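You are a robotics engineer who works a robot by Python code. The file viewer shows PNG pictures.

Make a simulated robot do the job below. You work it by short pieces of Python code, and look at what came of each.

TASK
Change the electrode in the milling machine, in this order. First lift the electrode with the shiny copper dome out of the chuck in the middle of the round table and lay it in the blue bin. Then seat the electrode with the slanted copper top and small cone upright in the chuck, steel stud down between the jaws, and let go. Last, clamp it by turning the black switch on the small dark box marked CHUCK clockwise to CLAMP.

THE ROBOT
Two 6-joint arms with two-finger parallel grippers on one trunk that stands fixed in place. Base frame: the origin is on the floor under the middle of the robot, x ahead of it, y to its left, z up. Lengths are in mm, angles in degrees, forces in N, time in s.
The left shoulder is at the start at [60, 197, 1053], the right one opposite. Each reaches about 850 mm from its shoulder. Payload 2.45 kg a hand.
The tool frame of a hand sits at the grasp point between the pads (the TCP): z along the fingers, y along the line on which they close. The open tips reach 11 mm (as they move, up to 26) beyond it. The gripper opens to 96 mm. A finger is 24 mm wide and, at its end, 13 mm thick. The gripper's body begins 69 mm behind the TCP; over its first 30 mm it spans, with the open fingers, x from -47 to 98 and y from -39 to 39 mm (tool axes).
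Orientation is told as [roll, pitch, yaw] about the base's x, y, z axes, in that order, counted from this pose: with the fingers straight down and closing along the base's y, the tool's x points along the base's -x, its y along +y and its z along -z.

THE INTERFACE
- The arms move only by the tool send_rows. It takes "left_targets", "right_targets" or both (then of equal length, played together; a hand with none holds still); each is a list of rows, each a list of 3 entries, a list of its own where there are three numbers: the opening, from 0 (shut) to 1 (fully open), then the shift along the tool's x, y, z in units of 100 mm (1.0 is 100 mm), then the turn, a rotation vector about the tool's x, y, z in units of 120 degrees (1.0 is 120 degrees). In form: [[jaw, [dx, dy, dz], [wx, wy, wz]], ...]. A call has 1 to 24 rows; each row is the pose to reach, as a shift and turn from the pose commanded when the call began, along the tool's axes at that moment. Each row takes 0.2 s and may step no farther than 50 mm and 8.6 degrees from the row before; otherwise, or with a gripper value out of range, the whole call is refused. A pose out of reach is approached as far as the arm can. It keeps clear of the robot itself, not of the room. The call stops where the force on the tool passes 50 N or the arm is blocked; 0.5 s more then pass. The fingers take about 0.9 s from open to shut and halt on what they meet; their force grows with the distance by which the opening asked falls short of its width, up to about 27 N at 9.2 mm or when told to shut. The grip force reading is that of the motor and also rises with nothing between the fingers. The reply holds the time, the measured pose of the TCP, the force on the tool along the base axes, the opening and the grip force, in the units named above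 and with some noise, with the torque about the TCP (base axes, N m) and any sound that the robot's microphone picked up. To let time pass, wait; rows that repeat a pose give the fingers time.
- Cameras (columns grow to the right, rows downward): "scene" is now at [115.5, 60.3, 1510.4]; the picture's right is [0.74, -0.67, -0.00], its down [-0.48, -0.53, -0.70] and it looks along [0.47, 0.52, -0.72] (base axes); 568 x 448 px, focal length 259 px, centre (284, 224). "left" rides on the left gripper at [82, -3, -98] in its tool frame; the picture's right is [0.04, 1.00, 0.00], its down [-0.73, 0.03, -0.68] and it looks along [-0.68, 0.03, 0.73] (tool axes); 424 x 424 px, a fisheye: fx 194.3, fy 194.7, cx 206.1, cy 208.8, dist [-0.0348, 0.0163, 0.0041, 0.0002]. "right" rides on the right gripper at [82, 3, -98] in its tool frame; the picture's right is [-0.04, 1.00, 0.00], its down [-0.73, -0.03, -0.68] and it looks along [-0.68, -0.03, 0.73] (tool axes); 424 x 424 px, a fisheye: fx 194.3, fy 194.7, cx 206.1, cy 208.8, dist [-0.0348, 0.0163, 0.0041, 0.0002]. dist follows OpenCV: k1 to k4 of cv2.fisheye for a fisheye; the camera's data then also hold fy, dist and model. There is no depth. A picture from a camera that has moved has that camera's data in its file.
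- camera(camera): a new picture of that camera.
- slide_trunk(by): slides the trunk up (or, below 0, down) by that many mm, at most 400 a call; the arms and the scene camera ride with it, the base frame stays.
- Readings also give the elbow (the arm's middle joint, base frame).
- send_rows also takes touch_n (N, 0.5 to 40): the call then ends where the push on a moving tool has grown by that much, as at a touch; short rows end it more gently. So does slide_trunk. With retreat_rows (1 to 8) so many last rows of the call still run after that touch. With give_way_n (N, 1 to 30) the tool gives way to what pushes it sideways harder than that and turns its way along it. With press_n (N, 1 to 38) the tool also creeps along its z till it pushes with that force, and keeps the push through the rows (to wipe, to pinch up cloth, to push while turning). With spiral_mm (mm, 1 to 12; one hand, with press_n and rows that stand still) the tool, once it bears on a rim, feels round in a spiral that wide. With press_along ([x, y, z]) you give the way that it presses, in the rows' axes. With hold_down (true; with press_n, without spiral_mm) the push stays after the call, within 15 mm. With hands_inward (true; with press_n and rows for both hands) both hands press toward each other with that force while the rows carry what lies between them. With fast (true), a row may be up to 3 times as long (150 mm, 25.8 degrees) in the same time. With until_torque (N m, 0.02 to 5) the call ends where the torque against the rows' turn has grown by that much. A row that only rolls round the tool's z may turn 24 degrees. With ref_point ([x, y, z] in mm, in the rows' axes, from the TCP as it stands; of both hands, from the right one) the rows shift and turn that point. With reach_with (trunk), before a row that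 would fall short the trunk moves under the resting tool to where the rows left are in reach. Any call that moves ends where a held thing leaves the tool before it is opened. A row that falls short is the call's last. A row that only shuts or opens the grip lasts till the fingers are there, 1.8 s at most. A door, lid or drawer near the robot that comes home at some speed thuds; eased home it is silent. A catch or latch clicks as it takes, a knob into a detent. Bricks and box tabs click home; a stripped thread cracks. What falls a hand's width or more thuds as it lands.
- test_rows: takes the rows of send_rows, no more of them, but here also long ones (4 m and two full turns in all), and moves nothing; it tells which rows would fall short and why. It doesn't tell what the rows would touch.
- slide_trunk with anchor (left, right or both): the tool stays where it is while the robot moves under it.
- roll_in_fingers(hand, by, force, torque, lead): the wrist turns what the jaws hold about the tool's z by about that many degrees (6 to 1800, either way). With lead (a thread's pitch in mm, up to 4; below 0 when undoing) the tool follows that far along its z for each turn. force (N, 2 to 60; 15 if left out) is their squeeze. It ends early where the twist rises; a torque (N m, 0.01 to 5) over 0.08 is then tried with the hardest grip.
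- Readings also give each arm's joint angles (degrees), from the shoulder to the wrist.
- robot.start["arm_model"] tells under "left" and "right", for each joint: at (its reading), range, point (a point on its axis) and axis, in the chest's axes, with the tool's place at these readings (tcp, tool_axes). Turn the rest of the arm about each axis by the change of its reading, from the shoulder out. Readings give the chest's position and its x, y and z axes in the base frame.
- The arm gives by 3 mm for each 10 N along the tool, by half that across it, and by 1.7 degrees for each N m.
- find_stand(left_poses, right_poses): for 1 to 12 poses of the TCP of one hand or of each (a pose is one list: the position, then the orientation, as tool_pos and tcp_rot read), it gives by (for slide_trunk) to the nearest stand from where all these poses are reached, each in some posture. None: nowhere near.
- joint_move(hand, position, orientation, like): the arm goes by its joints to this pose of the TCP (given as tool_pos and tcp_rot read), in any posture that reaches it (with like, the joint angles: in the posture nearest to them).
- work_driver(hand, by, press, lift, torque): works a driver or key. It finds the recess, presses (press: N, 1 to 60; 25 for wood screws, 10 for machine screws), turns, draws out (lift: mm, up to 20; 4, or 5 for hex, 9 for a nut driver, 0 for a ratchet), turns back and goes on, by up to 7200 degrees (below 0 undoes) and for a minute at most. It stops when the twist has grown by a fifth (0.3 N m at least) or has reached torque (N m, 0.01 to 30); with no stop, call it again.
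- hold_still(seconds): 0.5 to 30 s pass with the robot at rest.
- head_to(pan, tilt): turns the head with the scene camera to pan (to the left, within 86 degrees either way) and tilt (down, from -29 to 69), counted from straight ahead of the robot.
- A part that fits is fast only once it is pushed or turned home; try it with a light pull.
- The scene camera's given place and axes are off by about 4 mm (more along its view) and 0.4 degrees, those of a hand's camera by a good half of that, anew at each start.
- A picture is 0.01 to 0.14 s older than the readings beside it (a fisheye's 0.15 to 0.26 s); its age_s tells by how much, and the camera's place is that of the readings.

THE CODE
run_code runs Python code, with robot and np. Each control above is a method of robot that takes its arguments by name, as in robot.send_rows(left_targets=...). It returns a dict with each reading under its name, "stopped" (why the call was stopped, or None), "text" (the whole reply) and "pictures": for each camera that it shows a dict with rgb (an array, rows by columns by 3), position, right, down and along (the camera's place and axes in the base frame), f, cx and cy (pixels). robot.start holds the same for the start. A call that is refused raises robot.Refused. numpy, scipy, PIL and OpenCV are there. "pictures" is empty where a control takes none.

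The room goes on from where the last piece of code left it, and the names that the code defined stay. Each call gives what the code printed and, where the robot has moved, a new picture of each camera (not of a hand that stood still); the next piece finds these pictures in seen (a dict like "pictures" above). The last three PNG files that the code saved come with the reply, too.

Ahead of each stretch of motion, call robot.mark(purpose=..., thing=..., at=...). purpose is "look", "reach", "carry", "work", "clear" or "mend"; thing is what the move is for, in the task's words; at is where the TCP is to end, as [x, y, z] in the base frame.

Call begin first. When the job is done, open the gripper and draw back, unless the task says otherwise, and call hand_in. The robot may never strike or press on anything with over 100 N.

Request:
begin()

```text
The code runs in /workdir/runs/start0.
t: 0.0
left_tool_pos: [301.8, 398.4, 1288.9]
left_tcp_rot: [0.0, -0.1, 0.1]
left_wrist_force: [0.5, 0.3, 1.1]
left_wrist_torque: [0.03, 0.0, -0.04]
left_gripper_width: 96.2
left_finger_force: 0.0
left_joint angles: [7.3, -4.9, 0.0, 67.3, -21.7, 113.2, -16.7]
left_elbow: [69.1, 311.6, 1369.5]
right_tool_pos: [301.4, 39.2, 1267.0]
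right_tcp_rot: [0.0, 0.0, 0.0]
right_wrist_force: [-0.1, -0.3, 0.9]
right_wrist_torque: [-0.01, -0.02, 0.01]
right_gripper_width: 95.9
right_finger_force: 0.1
right_joint angles: [-57.1, 21.9, 0.0, 68.6, -11.2, 106.2, 55.5]
right_elbow: [146.3, -172.1, 1377.2]
trunk travel left (down, up): [-528.0, 62.0]
chest position: [0.9, 0.6, 1051.6]
chest axes: [[1.0, 0.0, -0.0003], [0.0, 1.0, 0.0], [0.0003, 0.0, 1.0]]
head pan, tilt: [47.6, 45.8]
at 0 s; pictures: scene, right, left
```

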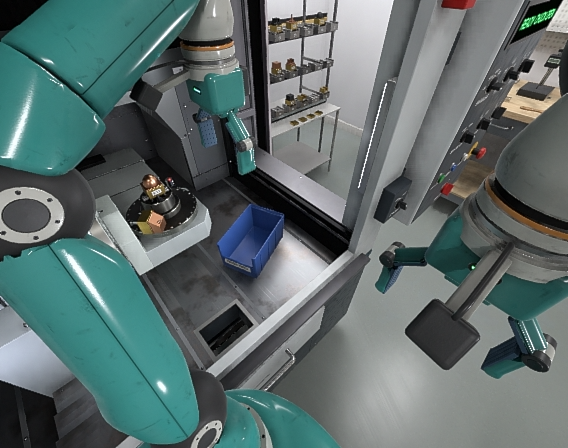

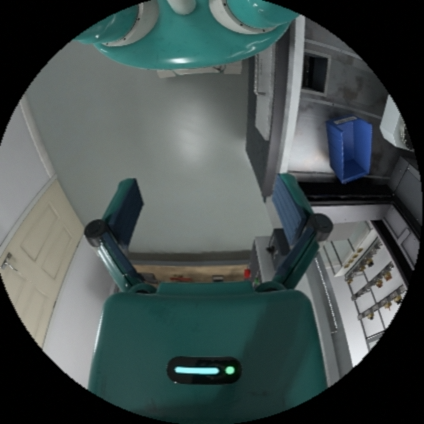

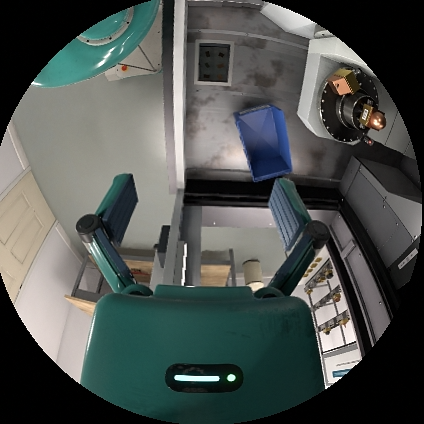

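```python
from PIL import Image
import cv2
print(robot.start.keys())
for k,v in robot.start['pictures'].items():
    print(k,{a:b for a,b in v.items() if a!='rgb'})
print(robot.start['arm_model'])
def save(p,name,box=None,s=3):
    im=Image.fromarray(np.asarray(p['rgb']).astype(np.uint8))
    if box: im=im.crop(box)
    im=im.resize((int(im.width*s),int(im.height*s)),Image.LANCZOS)
    im.save(name)
P0=robot.start['pictures']
save(P0['scene'],'a.png',None,2.5)
save(P0['scene'],'b.png',(100,140,300,290),6)
save(P0['left'],'c.png',(220,30,424,200),6)
```

```text
dict_keys(['stopped', 'text', 't', 'left_tool_pos', 'left_tcp_rot', 'left_wrist_force', 'left_wrist_torque', 'left_gripper_width', 'left_finger_force', 'left_joint angles', 'left_elbow', 'right_tool_pos', 'right_tcp_rot', 'right_wrist_force', 'right_wrist_torque', 'right_gripper_width', 'right_finger_force', 'right_joint angles', 'right_elbow', 'trunk travel left (down, up)', 'chest position', 'chest axes', 'head pan, tilt', 'pictures', 'arm_model'])
scene {'position': array([ 115.5,   60.3, 1510.4]), 'right': array([ 7.389e-01, -6.738e-01, -2.000e-04]), 'down': array([-0.4832, -0.5297, -0.697 ]), 'along': array([ 0.4695,  0.5152, -0.717 ]), 'f': 258.6, 'cx': 284.0, 'cy': 224.0, 'age_s': 0.021}
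right {'position': array([ 219.2,   42.6, 1363.2]), 'right': array([ 4.040e-02,  9.992e-01, -5.000e-04]), 'down': array([ 0.7335, -0.0293,  0.679 ]), 'along': array([ 0.6785, -0.0277, -0.7341]), 'f': 194.3, 'cx': 206.1, 'cy': 208.8, 'fy': 194.7, 'dist': array([-0.0348,  0.0163,  0.0041,  0.0002]), 'model': 'fisheye', 'age_s': 0.241}
left {'position': array([ 220.4,  394.6, 1386.9]), 'right': array([-0.0404,  0.9992, -0.0014]), 'down': array([0.7332, 0.0305, 0.6794]), 'along': array([ 0.6789,  0.0265, -0.7338]), 'f': 194.3, 'cx': 206.1, 'cy': 208.8, 'fy': 194.7, 'dist': array([-0.0348,  0.0163,  0.0041,  0.0002]), 'model': 'fisheye', 'age_s': 0.203}
{'left': {'at': [7.33, -4.91, 0.0, 67.35, -21.67, 113.23, -16.71], 'range': [[-129.0, 129.0], [-84.0, 118.0], [0.0, 0.0], [2.0, 147.0], [-164.0, 164.0], [-115.0, 115.0], [-172.0, 172.0]], 'point': [[59.7, 142.9, -147.0], [59.7, 197.2, 1.5], [51.1, 230.4, 95.9], [66.2, 313.4, 317.4], [130.1, 346.4, 383.9], [300.6, 397.7, 460.7], [300.8, 397.7, 390.7]], 'axis': [[-0.0003, 0.3429, 0.9394], [-0.1274, 0.9317, -0.3401], [0.0, 0.0, 0.0], [-0.1274, 0.9317, -0.3401], [-0.8791, -0.2649, -0.3963], [-0.288, 0.9576, -0.0012], [-0.0022, 0.0006, 1.0]], 'slides': [False, False, False, False, False, False, False], 'tcp': [301.1, 397.6, 239.1], 'tool_axes': [[-1.0, -0.0004, -0.0022], [-0.0004, 1.0, -0.0006], [0.0022, -0.0006, -1.0]]}, 'right': {'at': [-57.1, 21.89, 0.0, 68.64, -11.18, 106.21, 55.55], 'range': [[-129.0, 129.0], [-84.0, 118.0], [0.0, 0.0], [2.0, 147.0], [-164.0, 164.0], [-115.0, 115.0], [-172.0, 172.0]], 'point': [[59.7, -143.0, -147.0], [59.7, -197.2, 1.5], [80.0, -199.7, 99.8], [145.3, -174.8, 326.3], [195.0, -114.5, 385.3], [300.3, 39.1, 439.4], [300.3, 39.1, 369.4]], 'axis': [[0.0003, 0.3429, -0.9394], [-0.8397, 0.5102, 0.186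], [0.0, 0.0, 0.0], [-0.8397, 0.5102, 0.186], [0.5431, 0.7919, 0.2793], [-0.8247, 0.5656, -0.0001], [0.0003, 0.0001, -1.0]], 'slides': [False, False, False, False, False, False, False], 'tcp': [300.4, 39.2, 217.8], 'tool_axes': [[-1.0, -0.0002, -0.0003], [-0.0002, 1.0, 0.0001], [0.0003, 0.0001, -1.0]]}}
at 0 s; pictures: a.png, b.png, c.png
```

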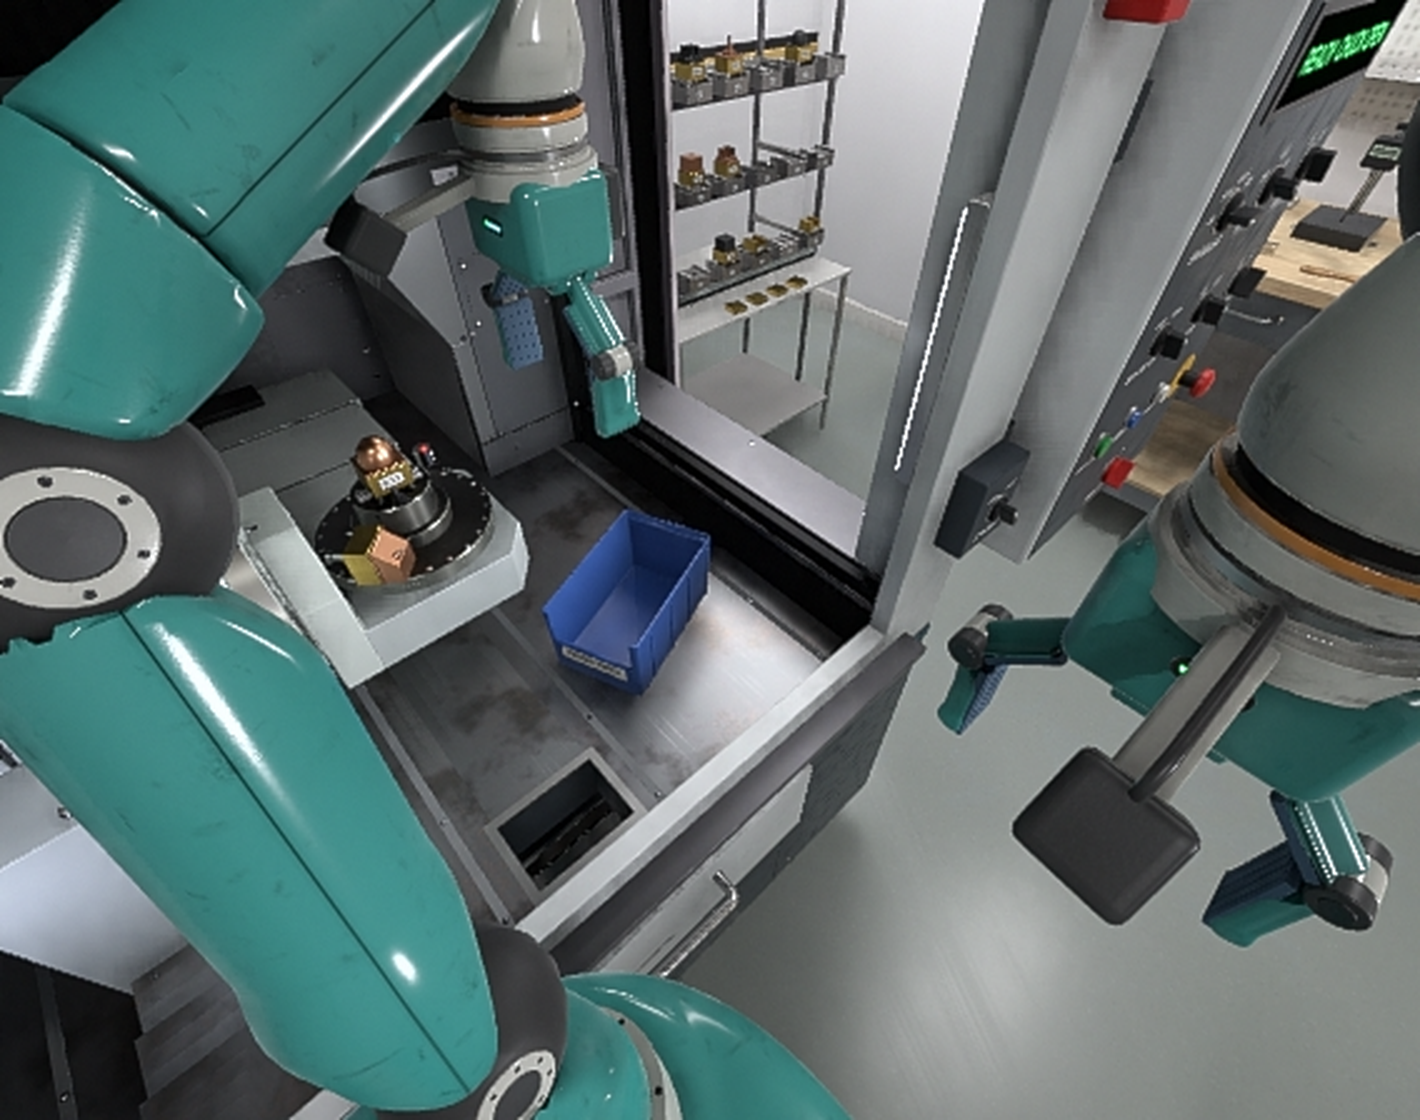

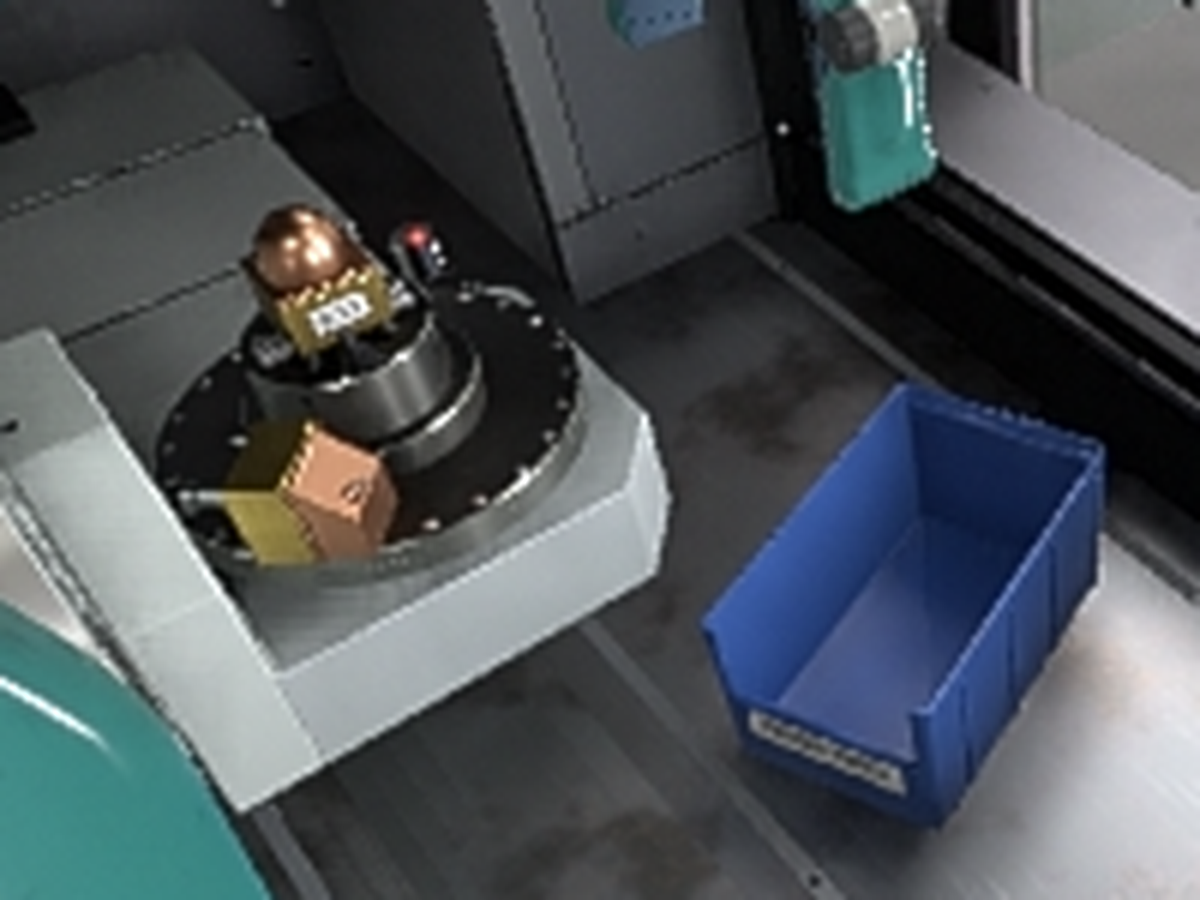

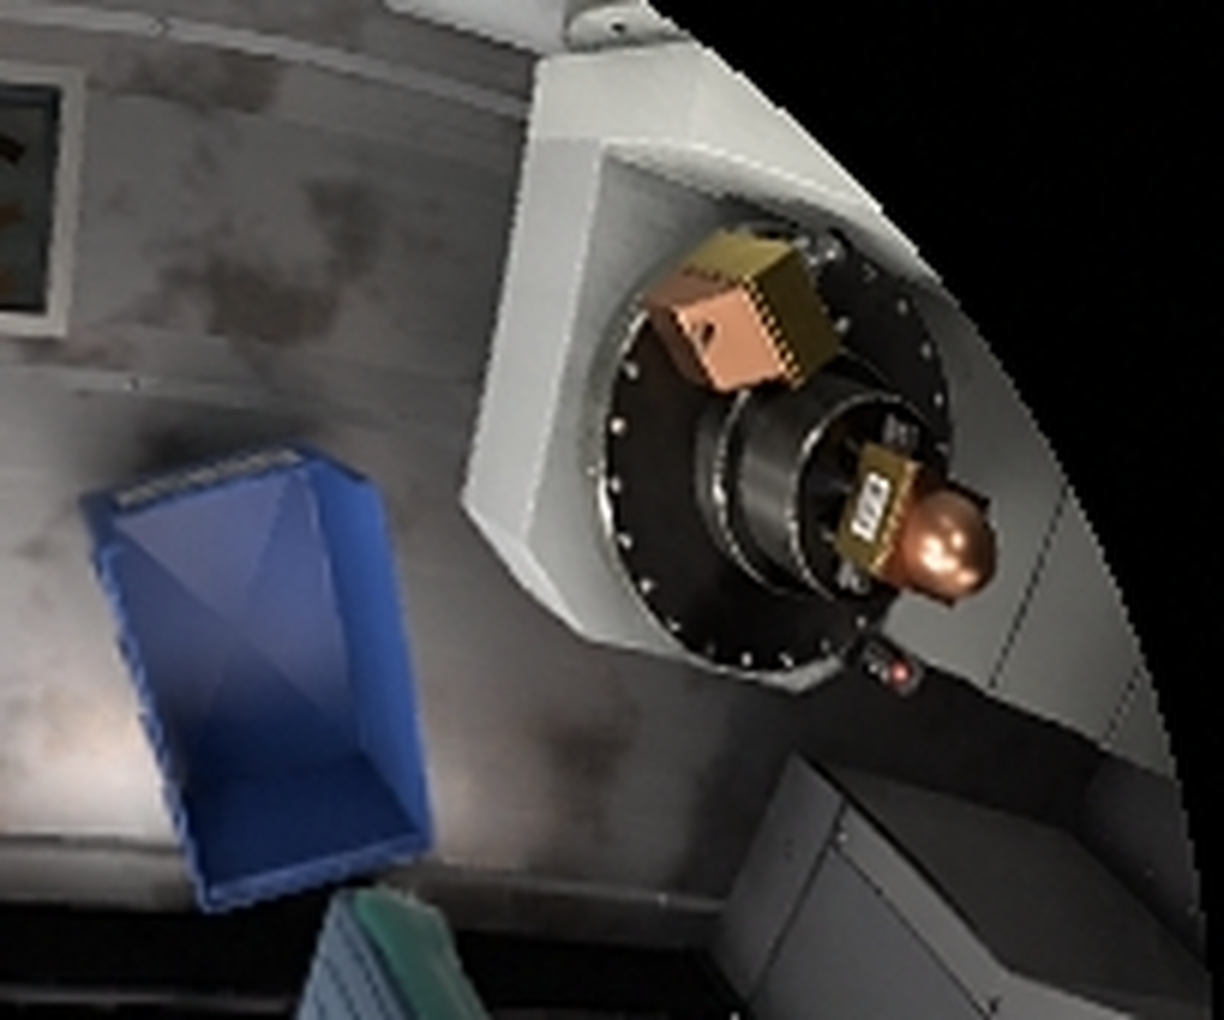

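```python
from scipy.spatial.transform import Rotation as Rot
from scipy.optimize import least_squares
from PIL import ImageDraw
def ray(p,u,v):
    if p.get('model')=='fisheye':
        x=(u-p['cx'])/p['f']; y=(v-p['cy'])/p['fy']
        td=np.hypot(x,y); k=p['dist']; th=td
        for _ in range(20):
            f=th*(1+k[0]*th**2+k[1]*th**4+k[2]*th**6+k[3]*th**8)-td
            df=1+3*k[0]*th**2+5*k[1]*th**4+7*k[2]*th**6+9*k[3]*th**8
            th-=f/df
        s=np.sin(th)/max(td,1e-9)
        d=np.array([x*s,y*s,np.cos(th)])
    else:
        d=np.array([(u-p['cx'])/p['f'],(v-p['cy'])/p['f'],1.0])
    w=d[0]*np.array(p['right'])+d[1]*np.array(p['down'])+d[2]*np.array(p['along'])
    return np.array(p['position'],float),w/np.linalg.norm(w)
def proj(p,X):
    X=np.asarray(X,float); d=X-np.array(p['position'])
    x=d@np.array(p['right']);y=d@np.array(p['down']);z=d@np.array(p['along'])
    if p.get('model')=='fisheye':
        r=np.hypot(x,y); th=np.arctan2(r,z);k=p['dist']
        td=th*(1+k[0]*th**2+k[1]*th**4+k[2]*th**6+k[3]*th**8)
        s=td/np.maximum(r,1e-9)
        return np.stack([p['cx']+p['f']*x*s,p['cy']+p['fy']*y*s],-1)
    return np.stack([p['cx']+p['f']*x/z,p['cy']+p['f']*y/z],-1)
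def tri(obs):
    A=np.zeros((3,3));b=np.zeros(3)
    for p,u,v in obs:
        o,d=ray(p,u,v);M=np.eye(3)-np.outer(d,d);A+=M;b+=M@o
    X=np.linalg.solve(A,b)
    return X.round(1),[ (proj(p,X)-[u,v]).round(1) for p,u,v in obs]
def onz(p,u,v,z):
    o,d=ray(p,u,v);return (o+d*(z-o[2])/d[2]).round(1)
def onplane(p,u,v,ax,val):
    o,d=ray(p,u,v);return (o+d*(val-o[ax])/d[ax]).round(1)
def avg(cam,n=6):
    ps=[robot.camera(camera=cam)['pictures'][cam] for i in range(n)]
    q=dict(ps[-1]); q['rgb']=np.mean([np.asarray(p['rgb'],float) for p in ps],0)
    for k in ['position','right','down','along']: q[k]=np.mean([p[k] for p in ps],0)
    return q
def zoom(p,name,box,s=8,grid=10,gamma=1.0,pts=None,lines=None):
    a=(np.clip(np.asarray(p['rgb'],float)/255,0,1)**gamma*255).astype(np.uint8)
    im=Image.fromarray(a).crop(box); im=im.resize((im.width*s,im.height*s),Image.BICUBIC)
    d=ImageDraw.Draw(im)
    T=lambda u,v:((u-box[0]+.5)*s,(v-box[1]+.5)*s)
    if grid:
        for u in range(-(-box[0]//grid)*grid,box[2],grid):
            x=T(u,0)[0]; d.line([(x,0),(x,8)],fill=(255,255,0)); d.text((x+2,8),str(u),fill=(255,255,0))
            for v in range(-(-box[1]//grid)*grid,box[3],grid):
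                y=T(0,v)[1]; d.ellipse([x-1,y-1,x+1,y+1],fill=(0,255,255))
        for v in range(-(-box[1]//grid)*grid,box[3],grid):
            y=T(0,v)[1]; d.line([(0,y),(8,y)],fill=(255,255,0)); d.text((10,y-5),str(v),fill=(255,255,0))
    if pts is not None:
        for X in pts:
            x,y=T(*proj(p,X)); d.ellipse([x-3,y-3,x+3,y+3],outline=(255,0,0))
    if lines is not None:
        for L in lines:
            L=np.asarray(L,float)
            LL=np.concatenate([np.linspace(L[i],L[i+1],6) for i in range(len(L)-1)])
            d.line([T(*q) for q in proj(p,LL)],fill=(0,255,0))
    im.save(name)
S0=avg('scene');L0=avg('left');R0=avg('right')
zoom(S0,'a.png',(110,160,220,280),10,gamma=.7)
zoom(L0,'b.png',(295,45,400,155),10,gamma=.7)
zoom(S0,'c.png',(360,160,430,240),12,gamma=.6)
print(robot.camera(camera='scene')['text'])
```

```text
taken
at 0 s; pictures: a.png, b.png, c.png
```

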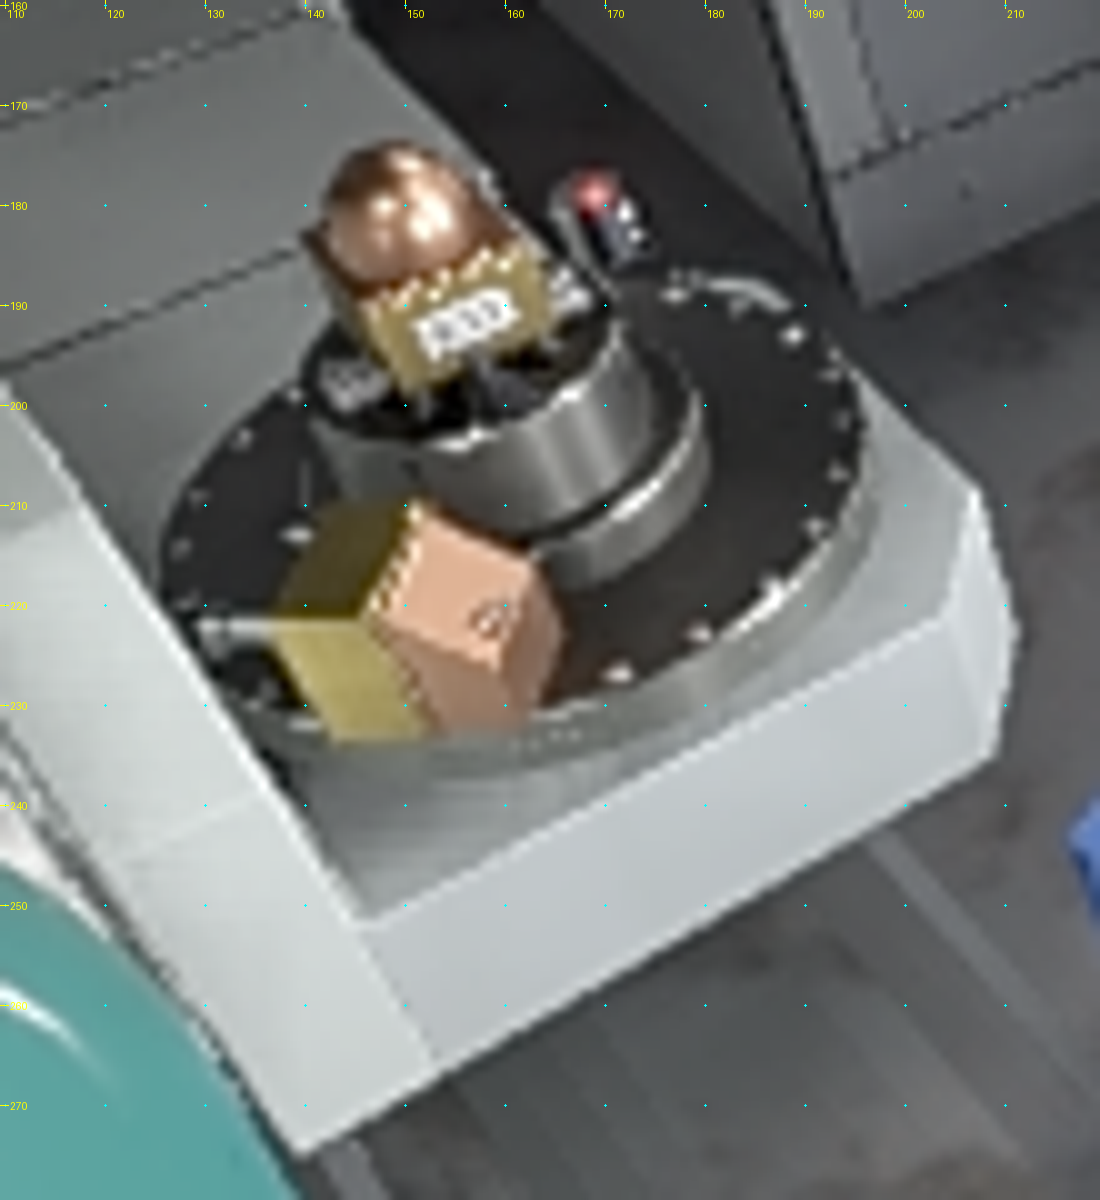

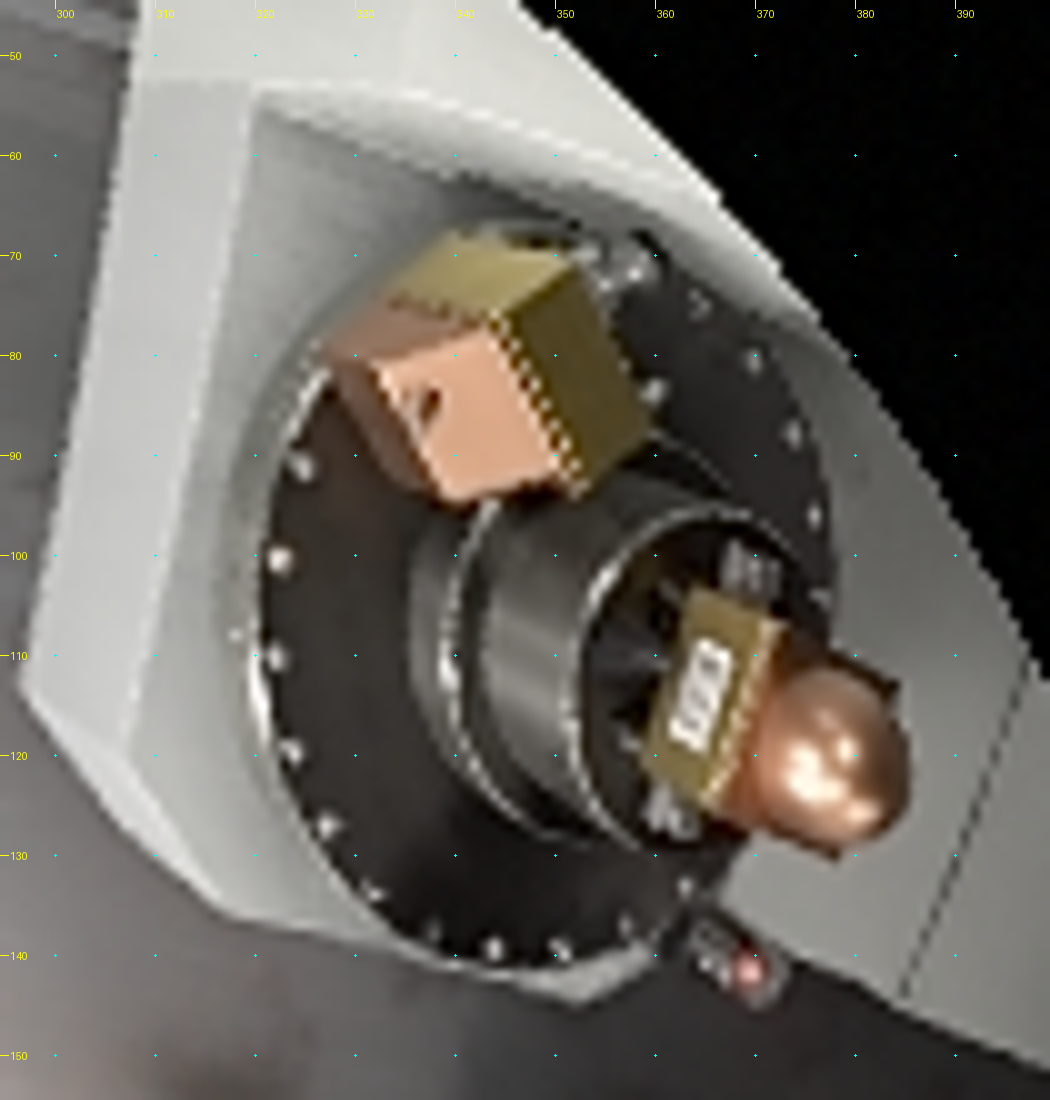

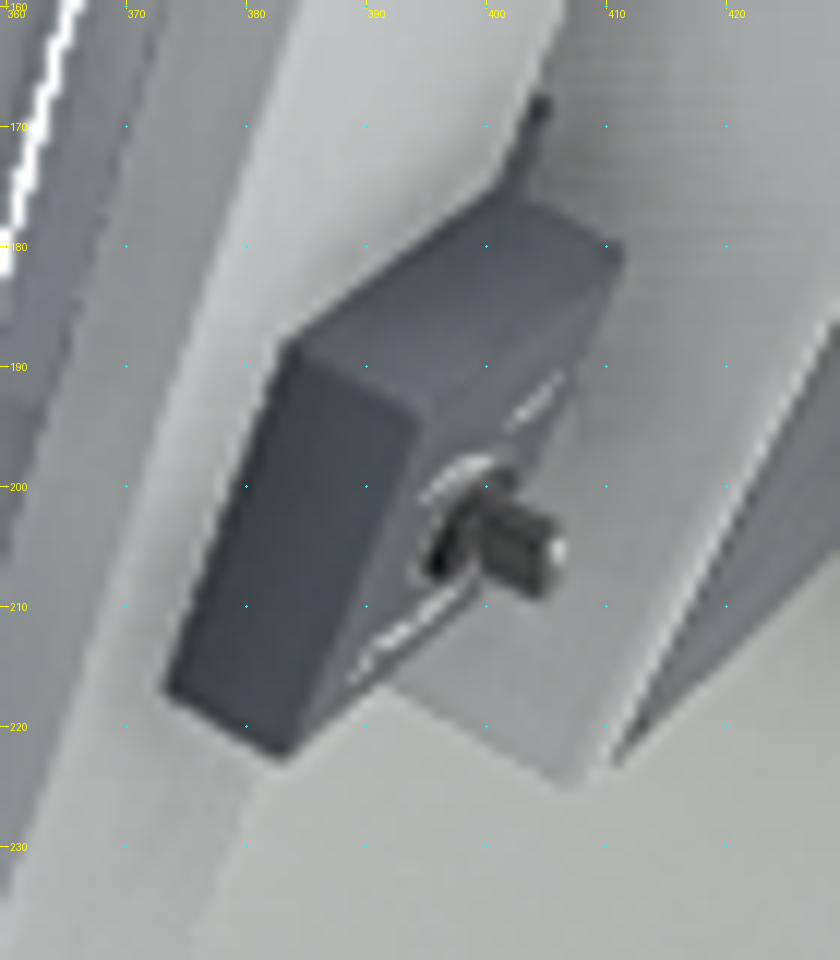

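```python
pairs={
'dome center':((149.7,181),(377.5,120.3)),
'old brass top front-left':((146.3,189.3),(371.8,106.5)),
'old brass top front-right':((162,183.5),(364.5,125)),
'old brass bot front-left':((150.5,198.5),(363.7,103.3)),
'old brass bot front-right':((165.3,192.5),(358.2,121)),
'label':((156.2,191.7),(364.7,114)),
'red':((169,178.8),(369.5,141.5)),
'new brass top stud-side near':((136.5,221.2),(351,70.3)),
'new brass top copper side near':((146.3,221),(344,76)),
'new brass top copper side far':((151.5,209.5),(352,94)),
'new brass top stud side far':((142.5,210),(359.6,87.5)),
'new brass bottom stud-side near':((143,233.7),(340,67.7)),
'new brass bottom copper-side near':((152.5,233.5),(332.5,74.3)),
'copper slant corner near':((159.3,226.5),(331.8,81)),
'copper slant corner far':((163,215.5),(339.3,94.8)),
'copper bottom near':((162,232),(327,79.5)),
'stud end':((130,222.5),(357.7,71)),
'cradle inner corner':((146,252),(320,55)),
'cradle chamfer':((203.5,221.3),(307,119)),
'cradle chamfer2':((207,208.5),(317,135.5)),
}
for k,(a,b) in pairs.items(): print(k,*tri([(S0,*a),(L0,*b)]))
zoom(R0,'a.png',(230,80,424,300),6,gamma=.7)
zoom(L0,'b.png',(140,90,320,300),6,gamma=.7)
zoom(S0,'c.png',(190,160,400,390),5,gamma=.7)
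```

```text
dome center [ 242.4  772.8 1059.3] [array([1.1, 0.1]), array([ 1. , -0.7])]
old brass top front-left [ 218.9  737.1 1062.1] [array([1.1, 0.2]), array([ 1. , -0.7])]
old brass top front-right [ 263.2  731.7 1063.3] [array([ 1.4, -0. ]), array([ 1.1, -1.1])]
old brass bot front-left [ 220.4  752.  1018.9] [array([1. , 0.1]), array([ 0.8, -0.6])]
old brass bot front-right [ 266.7  755.9 1014.4] [array([ 1.1, -0.1]), array([ 0.8, -0.9])]
label [ 243.   753.2 1031.5] [array([1., 0.]), array([ 0.8, -0.7])]
red [313.  844.5 995.1] [array([ 0.8, -0.1]), array([ 0.6, -0.7])]
new brass top stud-side near [ 156.7  705.5 1002. ] [array([1.6, 0.2]), array([ 1.2, -0.9])]
new brass top copper side near [ 176.7  688.9 1001.9] [array([1.3, 0.1]), array([ 1. , -0.9])]
new brass top copper side far [ 208.3  726.  1000.5] [array([1.9, 0. ]), array([ 1.4, -1.3])]
new brass top stud side far [186.9 745.7 998. ] [array([1.3, 0.1]), array([ 1. , -0.7])]
new brass bottom stud-side near [154.5 713.6 945.7] [array([1. , 0.1]), array([ 0.7, -0.6])]
new brass bottom copper-side near [177.1 697.7 943.1] [array([ 1.6, -0. ]), array([ 1.1, -1.1])]
copper slant corner near [198.  677.5 974. ] [array([ 0.9, -0. ]), array([ 0.7, -0.7])]
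copper slant corner far [223.7 699.5 985.5] [array([ 1.1, -0.1]), array([ 0.8, -0.8])]
copper bottom near [197.7 679.1 949.6] [array([ 0.8, -0. ]), array([ 0.5, -0.6])]
stud end [144.1 755.8 967.2] [array([2. , 0.3]), array([ 1.5, -1.1])]
cradle inner corner [136.2 666.7 919.4] [array([ 1.7, -0. ]), array([ 1.1, -1.1])]
cradle chamfer [317.4 658.6 928.8] [array([ 0.5, -0.2]), array([ 0.3, -0.5])]
cradle chamfer2 [356.8 703.  929.8] [array([ 0.5, -0.2]), array([ 0.3, -0.6])]
at 0 s; pictures: a.png, b.png, c.png
```

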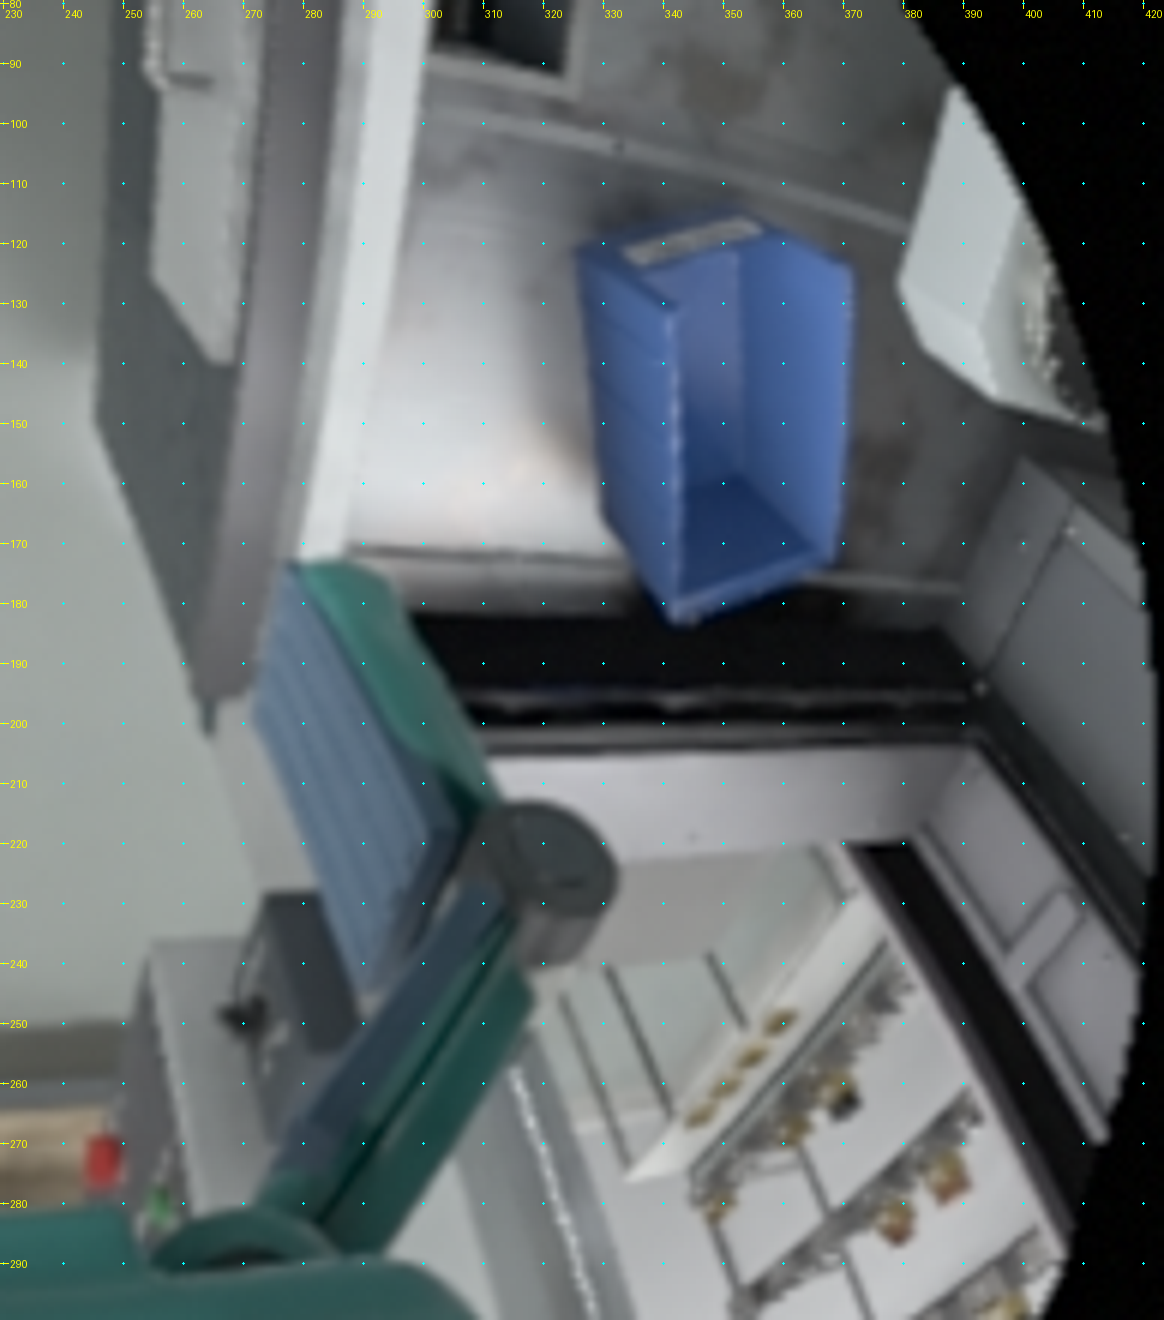

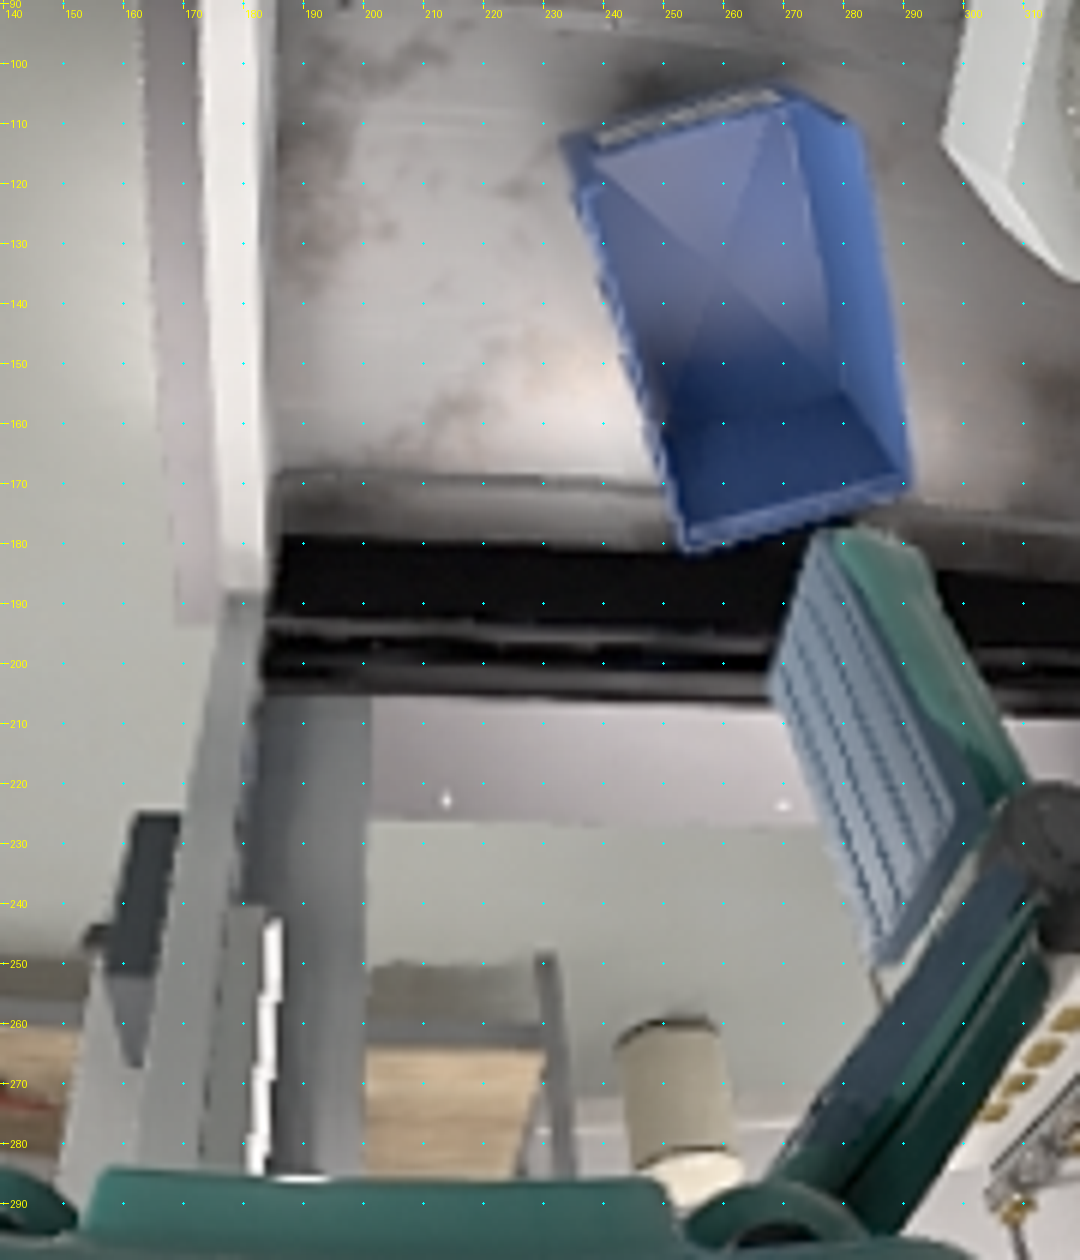

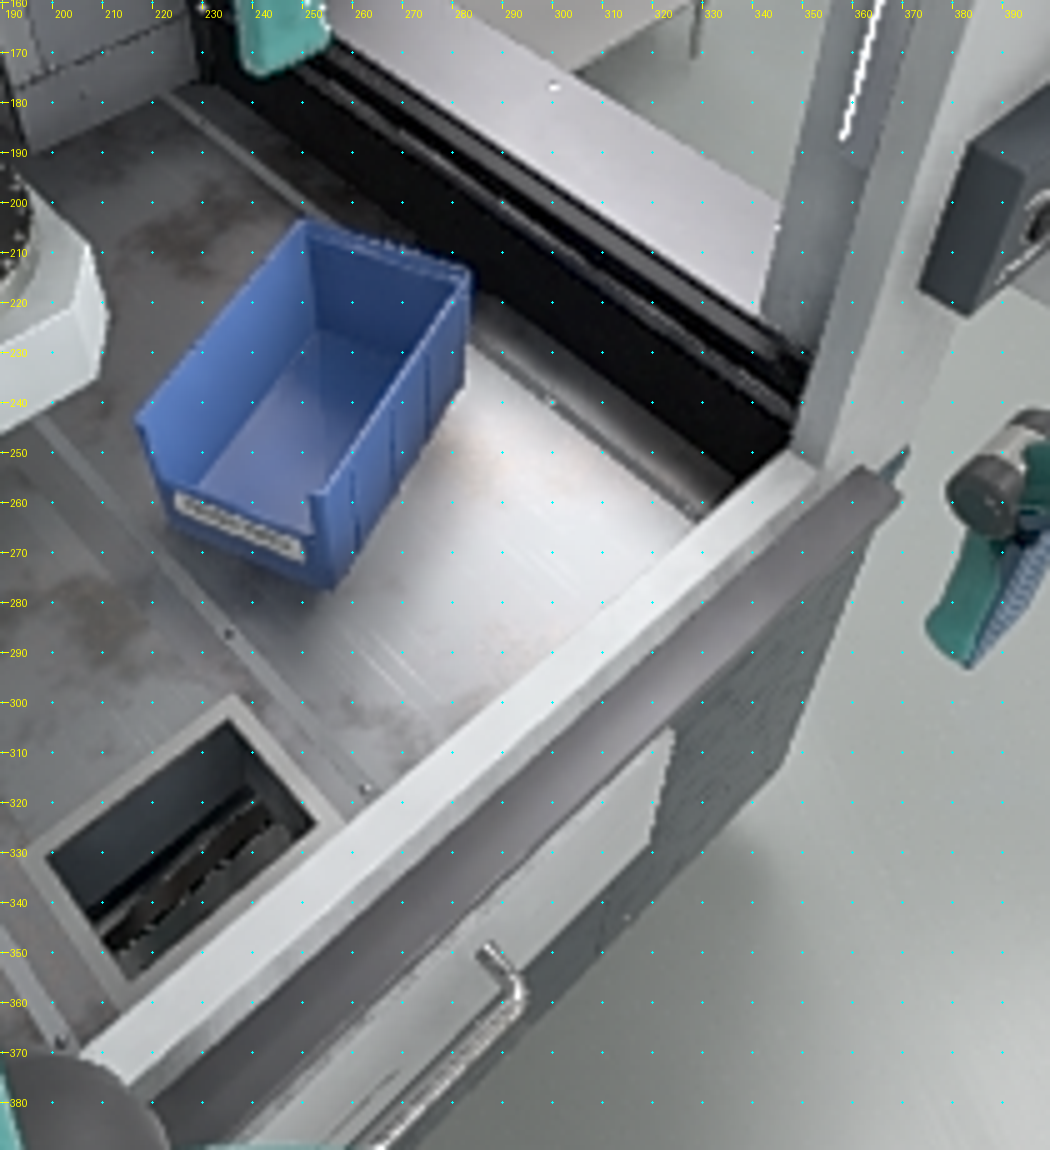

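```python
T3={
'bin rim far-left(+y)':((249.5,203.5),(291.5,170.5),(368.5,173)),
'bin rim far-right(-y)':((284,213.3),(253,181.7),(341,184)),
'bin rim near-left':((216.8,243.3),(283,111),(371.5,124)),
'bin rim near-right':((254,258.5),(236.5,121.5),(340.5,130.5)),
'bin bottom near-right':((255.5,277.7),(232.7,112.5),(325.5,121)),
'bin inner floor far-left':((253,226),(279,155),(353,159)),
'bin label':((237,264.7),(254,109),(344.7,119.7)),
'sill inner corner':((347.5,249.5),(182,182),(287,171)),
'box bottom near front':((383,223),(161.7,225),(273.7,228.3)),
'box top near front':((394.3,194.3),(157,252),(281,255)),
'box top far front':((411.5,180.5),(161.5,267.3),(275,271)),
'knob tip':((405.3,206),(153.3,245.7),(266.3,249)),
'screw floor':((235.3,286.2),None,(332.5,104)),
'screw window':((300.2,177),(270,223.6),(345,219)),
'box top near back':((383.3,188),(165.3,252),None),
'box bottom near back':((373,217),(169.5,225),None),
'cradle chamfer bottom':((209,235),(296.5,113),(379,127)),
'cradle chamfer top':((203.5,221.3),(307,119),(392,134.5)),
}
for k,o in T3.items():
    print(k,*tri([(p,*uv) for p,uv in zip((S0,L0,R0),o) if uv is not None]))
```

```text
bin rim far-left(+y) [534.  711.6 834.2] [array([1.6, 1.2]), array([ 0.8, -0.2]), array([1.1, 0.3])]
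bin rim far-right(-y) [598.3 578.6 830.5] [array([2. , 1.8]), array([0.8, 0.2]), array([1.7, 0.1])]
bin rim near-left [329.5 629.8 828.9] [array([1.1, 1.2]), array([ 0.7, -0.3]), array([0.9, 0.5])]
bin rim near-right [382.9 492.  826.6] [array([1.3, 2.1]), array([ 0.7, -0.6]), array([1.6, 1.3])]
bin bottom near-right [383.1 494.6 715.5] [array([1.9, 1.1]), array([ 0.6, -0.3]), array([1.3, 0. ])]
bin inner floor far-left [531.2 698.3 722.1] [array([1.9, 0.5]), array([ 0.7, -0.4]), array([ 1. , -0.2])]
bin label [354.1 559.  752.9] [array([1.7, 1.4]), array([ 0.7, -0.2]), array([1.4, 0.2])]
sill inner corner [597.7 317.2 830.9] [array([-7.5,  6.5]), array([-2.4, -3.1]), array([ 0.8, 11.9])]
box bottom near front [713.8 261.1 941.4] [array([1.2, 1.4]), array([ 0.3, -0.3]), array([1.2, 0.7])]
box top near front [ 718.7  262.2 1050.9] [array([1.5, 1.5]), array([ 0.4, -0.5]), array([1.4, 1. ])]
box top far front [ 810.6  263.2 1054.5] [array([1.2, 0.6]), array([ 0.2, -0.1]), array([0.9, 0.1])]
knob tip [761.7 233.5 996.6] [array([1.3, 2.4]), array([ 0.4, -0.4]), array([1.7, 1.6])]
screw floor [324.9 567.7 633.5] [array([-0.2,  0.9]), array([0.5, 0.7])]
screw window [794.  692.5 845.5] [array([1.2, 1. ]), array([ 0.5, -0.3]), array([0.9, 0.4])]
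box top near back [ 694.1  293.4 1070.3] [array([-0.4,  0.8]), array([0.1, 0.8])]
box bottom near back [690.8 293.  963.6] [array([-0.2,  0.3]), array([0. , 0.4])]
cradle chamfer bottom [329.2 676.  831.1] [array([1.6, 1.6]), array([0.8, 0.6]), array([ 1.3, -0.1])]
cradle chamfer top [326.2 677.9 900.6] [array([1.7, 1.5]), array([0.9, 0.7]), array([ 1.3, -0.3])]
at 0 s; pictures: none, as the robot has not moved
```

```python
robot.mark(purpose="look",thing="chuck in the middle of the round table",at=[301.8,398.4,1288.9])
r=robot.head_to(pan=74,tilt=27)
print(r['text'])
S1=avg('scene')
zoom(S1,'a.png',(0,0,568,448),2,grid=50,gamma=.6)
```

```text
t: 1.3
left_tool_pos: [302.1, 398.4, 1288.7]
left_tcp_rot: [0.0, -0.1, 0.1]
left_wrist_force: [-0.1, 0.6, 0.3]
left_wrist_torque: [0.02, 0.02, -0.01]
left_gripper_width: 96.2
left_finger_force: 0.1
left_joint angles: [7.3, -4.9, 0.0, 67.3, -21.7, 113.2, -16.7]
left_elbow: [69.1, 311.6, 1369.5]
right_tool_pos: [301.7, 39.3, 1266.8]
right_tcp_rot: [0.0, 0.0, 0.0]
right_wrist_force: [0.1, 0.0, -0.5]
right_wrist_torque: [0.0, 0.0, -0.01]
right_gripper_width: 95.9
right_finger_force: 0.1
right_joint angles: [-57.1, 21.9, 0.0, 68.6, -11.2, 106.2, 55.5]
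right_elbow: [146.3, -172.1, 1377.2]
trunk travel left (down, up): [-528.0, 62.0]
chest position: [0.8, 0.6, 1051.6]
chest axes: [[1.0, 0.0, -0.0003], [0.0, 1.0, 0.0], [0.0003, 0.0, 1.0]]
head pan, tilt: [74.0, 27.0]
at 1 s; pictures: scene, a.png
```

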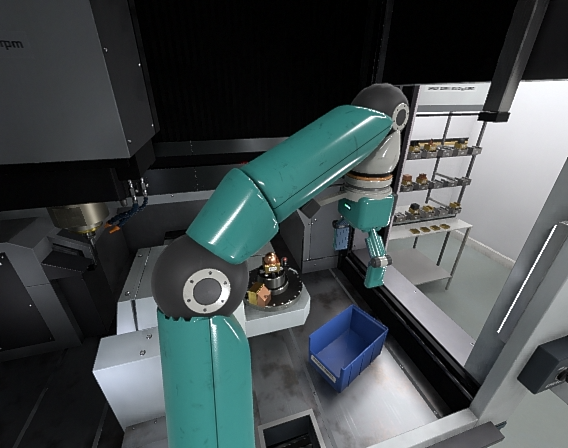

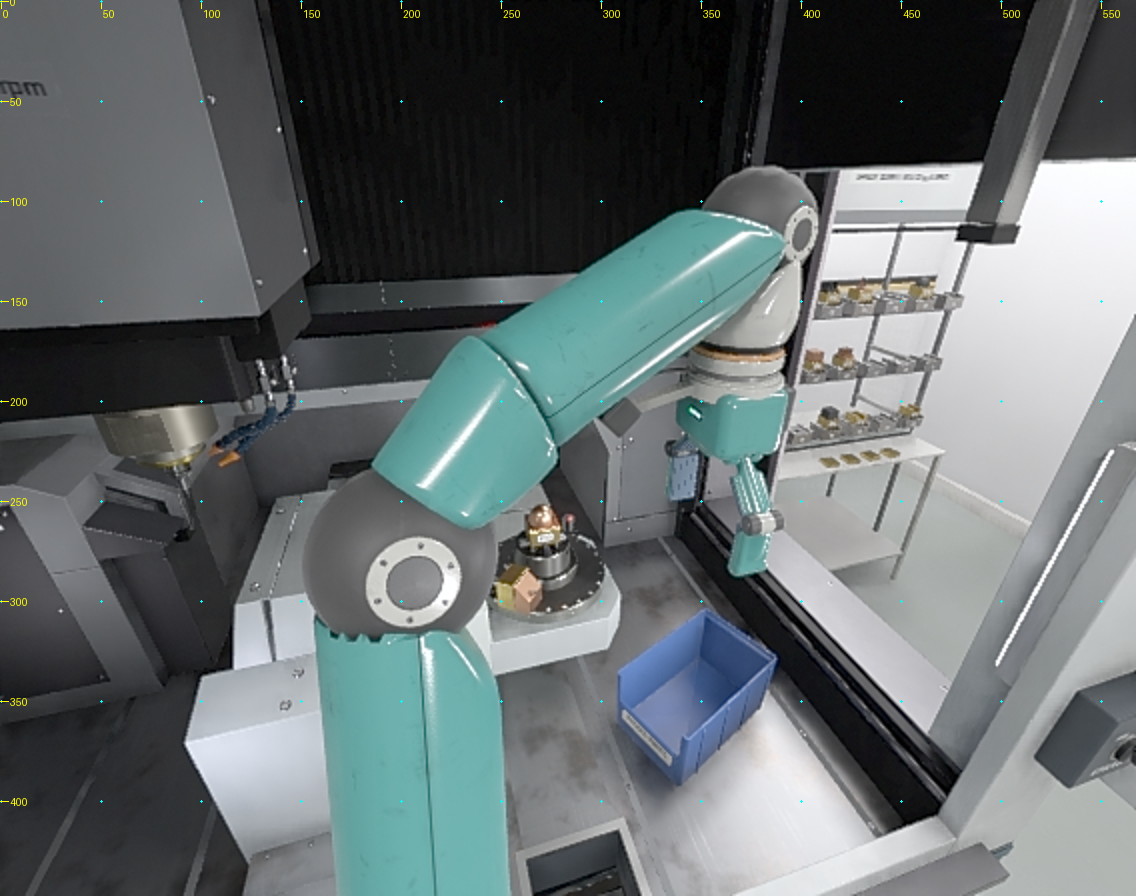

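```python
print({a:b for a,b in S1.items() if a!='rgb'})
for n,uv in {'tool tip':(95,262),'spindle':(78,215),'head front right bottom':(128,158),'head back right bottom':(159,131)}.items():
    print(n,[onplane(S1,*uv,1,y) for y in (550,650,790,950)])
zoom(S1,'a.png',(235,240,325,335),12,gamma=.7)
zoom(S1,'b.png',(300,295,400,400),10,gamma=.7)
zoom(S1,'c.png',(500,325,568,405),12,gamma=.7)
AM=robot.start['arm_model']
CH=np.array([0.9,0.6,1051.6])
RB=np.diag([-1.,1,-1])
def rpy2R(r): return Rot.from_euler('xyz',r,degrees=True).as_matrix()@RB
def R2rpy(R): return Rot.from_matrix(R@RB).as_euler('xyz',degrees=True)
def fk(q,hand='left',full=False):
    m=AM[hand];R=np.eye(3);t=np.zeros(3);pts=[]
    for i in range(7):
        p=np.array(m['point'][i]);a=np.array(m['axis'][i])
        pts.append(R@p+t+CH)
        if np.linalg.norm(a)<.5: continue
        Ri=Rot.from_rotvec(a/np.linalg.norm(a)*np.radians(q[i]-m['at'][i])).as_matrix()
        t=t+R@(p-Ri@p);R=R@Ri
    P=R@np.array(m['tcp'])+t+CH;RR=R@np.array(m['tool_axes']).T
    return (P,RR,pts) if full else (P,RR)
IDX=[0,1,3,4,5,6]
def ik(P,R,q0,hand='left'):
    rg=np.array(AM[hand]['range'])[IDX]
    def f(x):
        q=np.zeros(7);q[IDX]=x;p,r=fk(q,hand)
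        return np.r_[p-P,Rot.from_matrix(r@R.T).as_rotvec()*200]
    s=least_squares(f,np.clip(np.array(q0,float)[IDX],rg[:,0]+.01,rg[:,1]-.01),bounds=(rg[:,0],rg[:,1]))
    q=np.zeros(7);q[IDX]=s.x
    return q,np.linalg.norm(s.fun)
q0=robot.start['left_joint angles']
print(fk(q0))
for e in [2,10,20,30,60,90,120,147]:
    q=list(q0);q[3]=e;p=fk(q,full=True)[2];print(e,np.linalg.norm(p[5]-p[1]))
```

```text
{'position': array([  86. ,   89.1, 1539.2]), 'right': array([ 9.613e-01, -2.755e-01, -3.000e-04]), 'down': array([-0.1253, -0.4362, -0.8911]), 'along': array([ 0.2454,  0.8566, -0.4539]), 'f': 258.6, 'cx': 284.0, 'cy': 224.0, 'age_s': 0.035}
tool tip [array([-134.6,  550. , 1268.1]), array([-182.4,  650. , 1209.3]), array([-249.4,  790. , 1126.9]), array([-326. ,  950. , 1032.8])]
spindle [array([-131.9,  550. , 1360.7]), array([-179.2,  650. , 1322. ]), array([-245.4,  790. , 1267.7]), array([-321.1,  950. , 1205.8])]
head front right bottom [array([ -36.9,  550. , 1447.2]), array([ -63.6,  650. , 1427.3]), array([-101. ,  790. , 1399.3]), array([-143.6,  950. , 1367.4])]
head back right bottom [array([  16. ,  550. , 1485.6]), array([8.000e-01, 6.500e+02, 1.474e+03]), array([ -20.5,  790. , 1457.7]), array([ -44.8,  950. , 1439.1])]
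(array([ 302.2255    ,  398.28606244, 1290.90027055]), array([[-9.99996605e-01, -5.28062349e-04,  3.39279254e-03],
       [-5.26404973e-04,  1.00000012e+00,  9.97954770e-05],
       [-3.39308427e-03,  9.88841951e-05, -9.99996839e-01]]))
2 621.1006103833487
10 623.7982186295252
20 622.9231030487797
30 617.3370011066493
60 572.9271186132569
90 489.82658864376964
120 373.9289012003591
147 248.7289512541856
at 1 s; pictures: a.png, b.png, c.png
```

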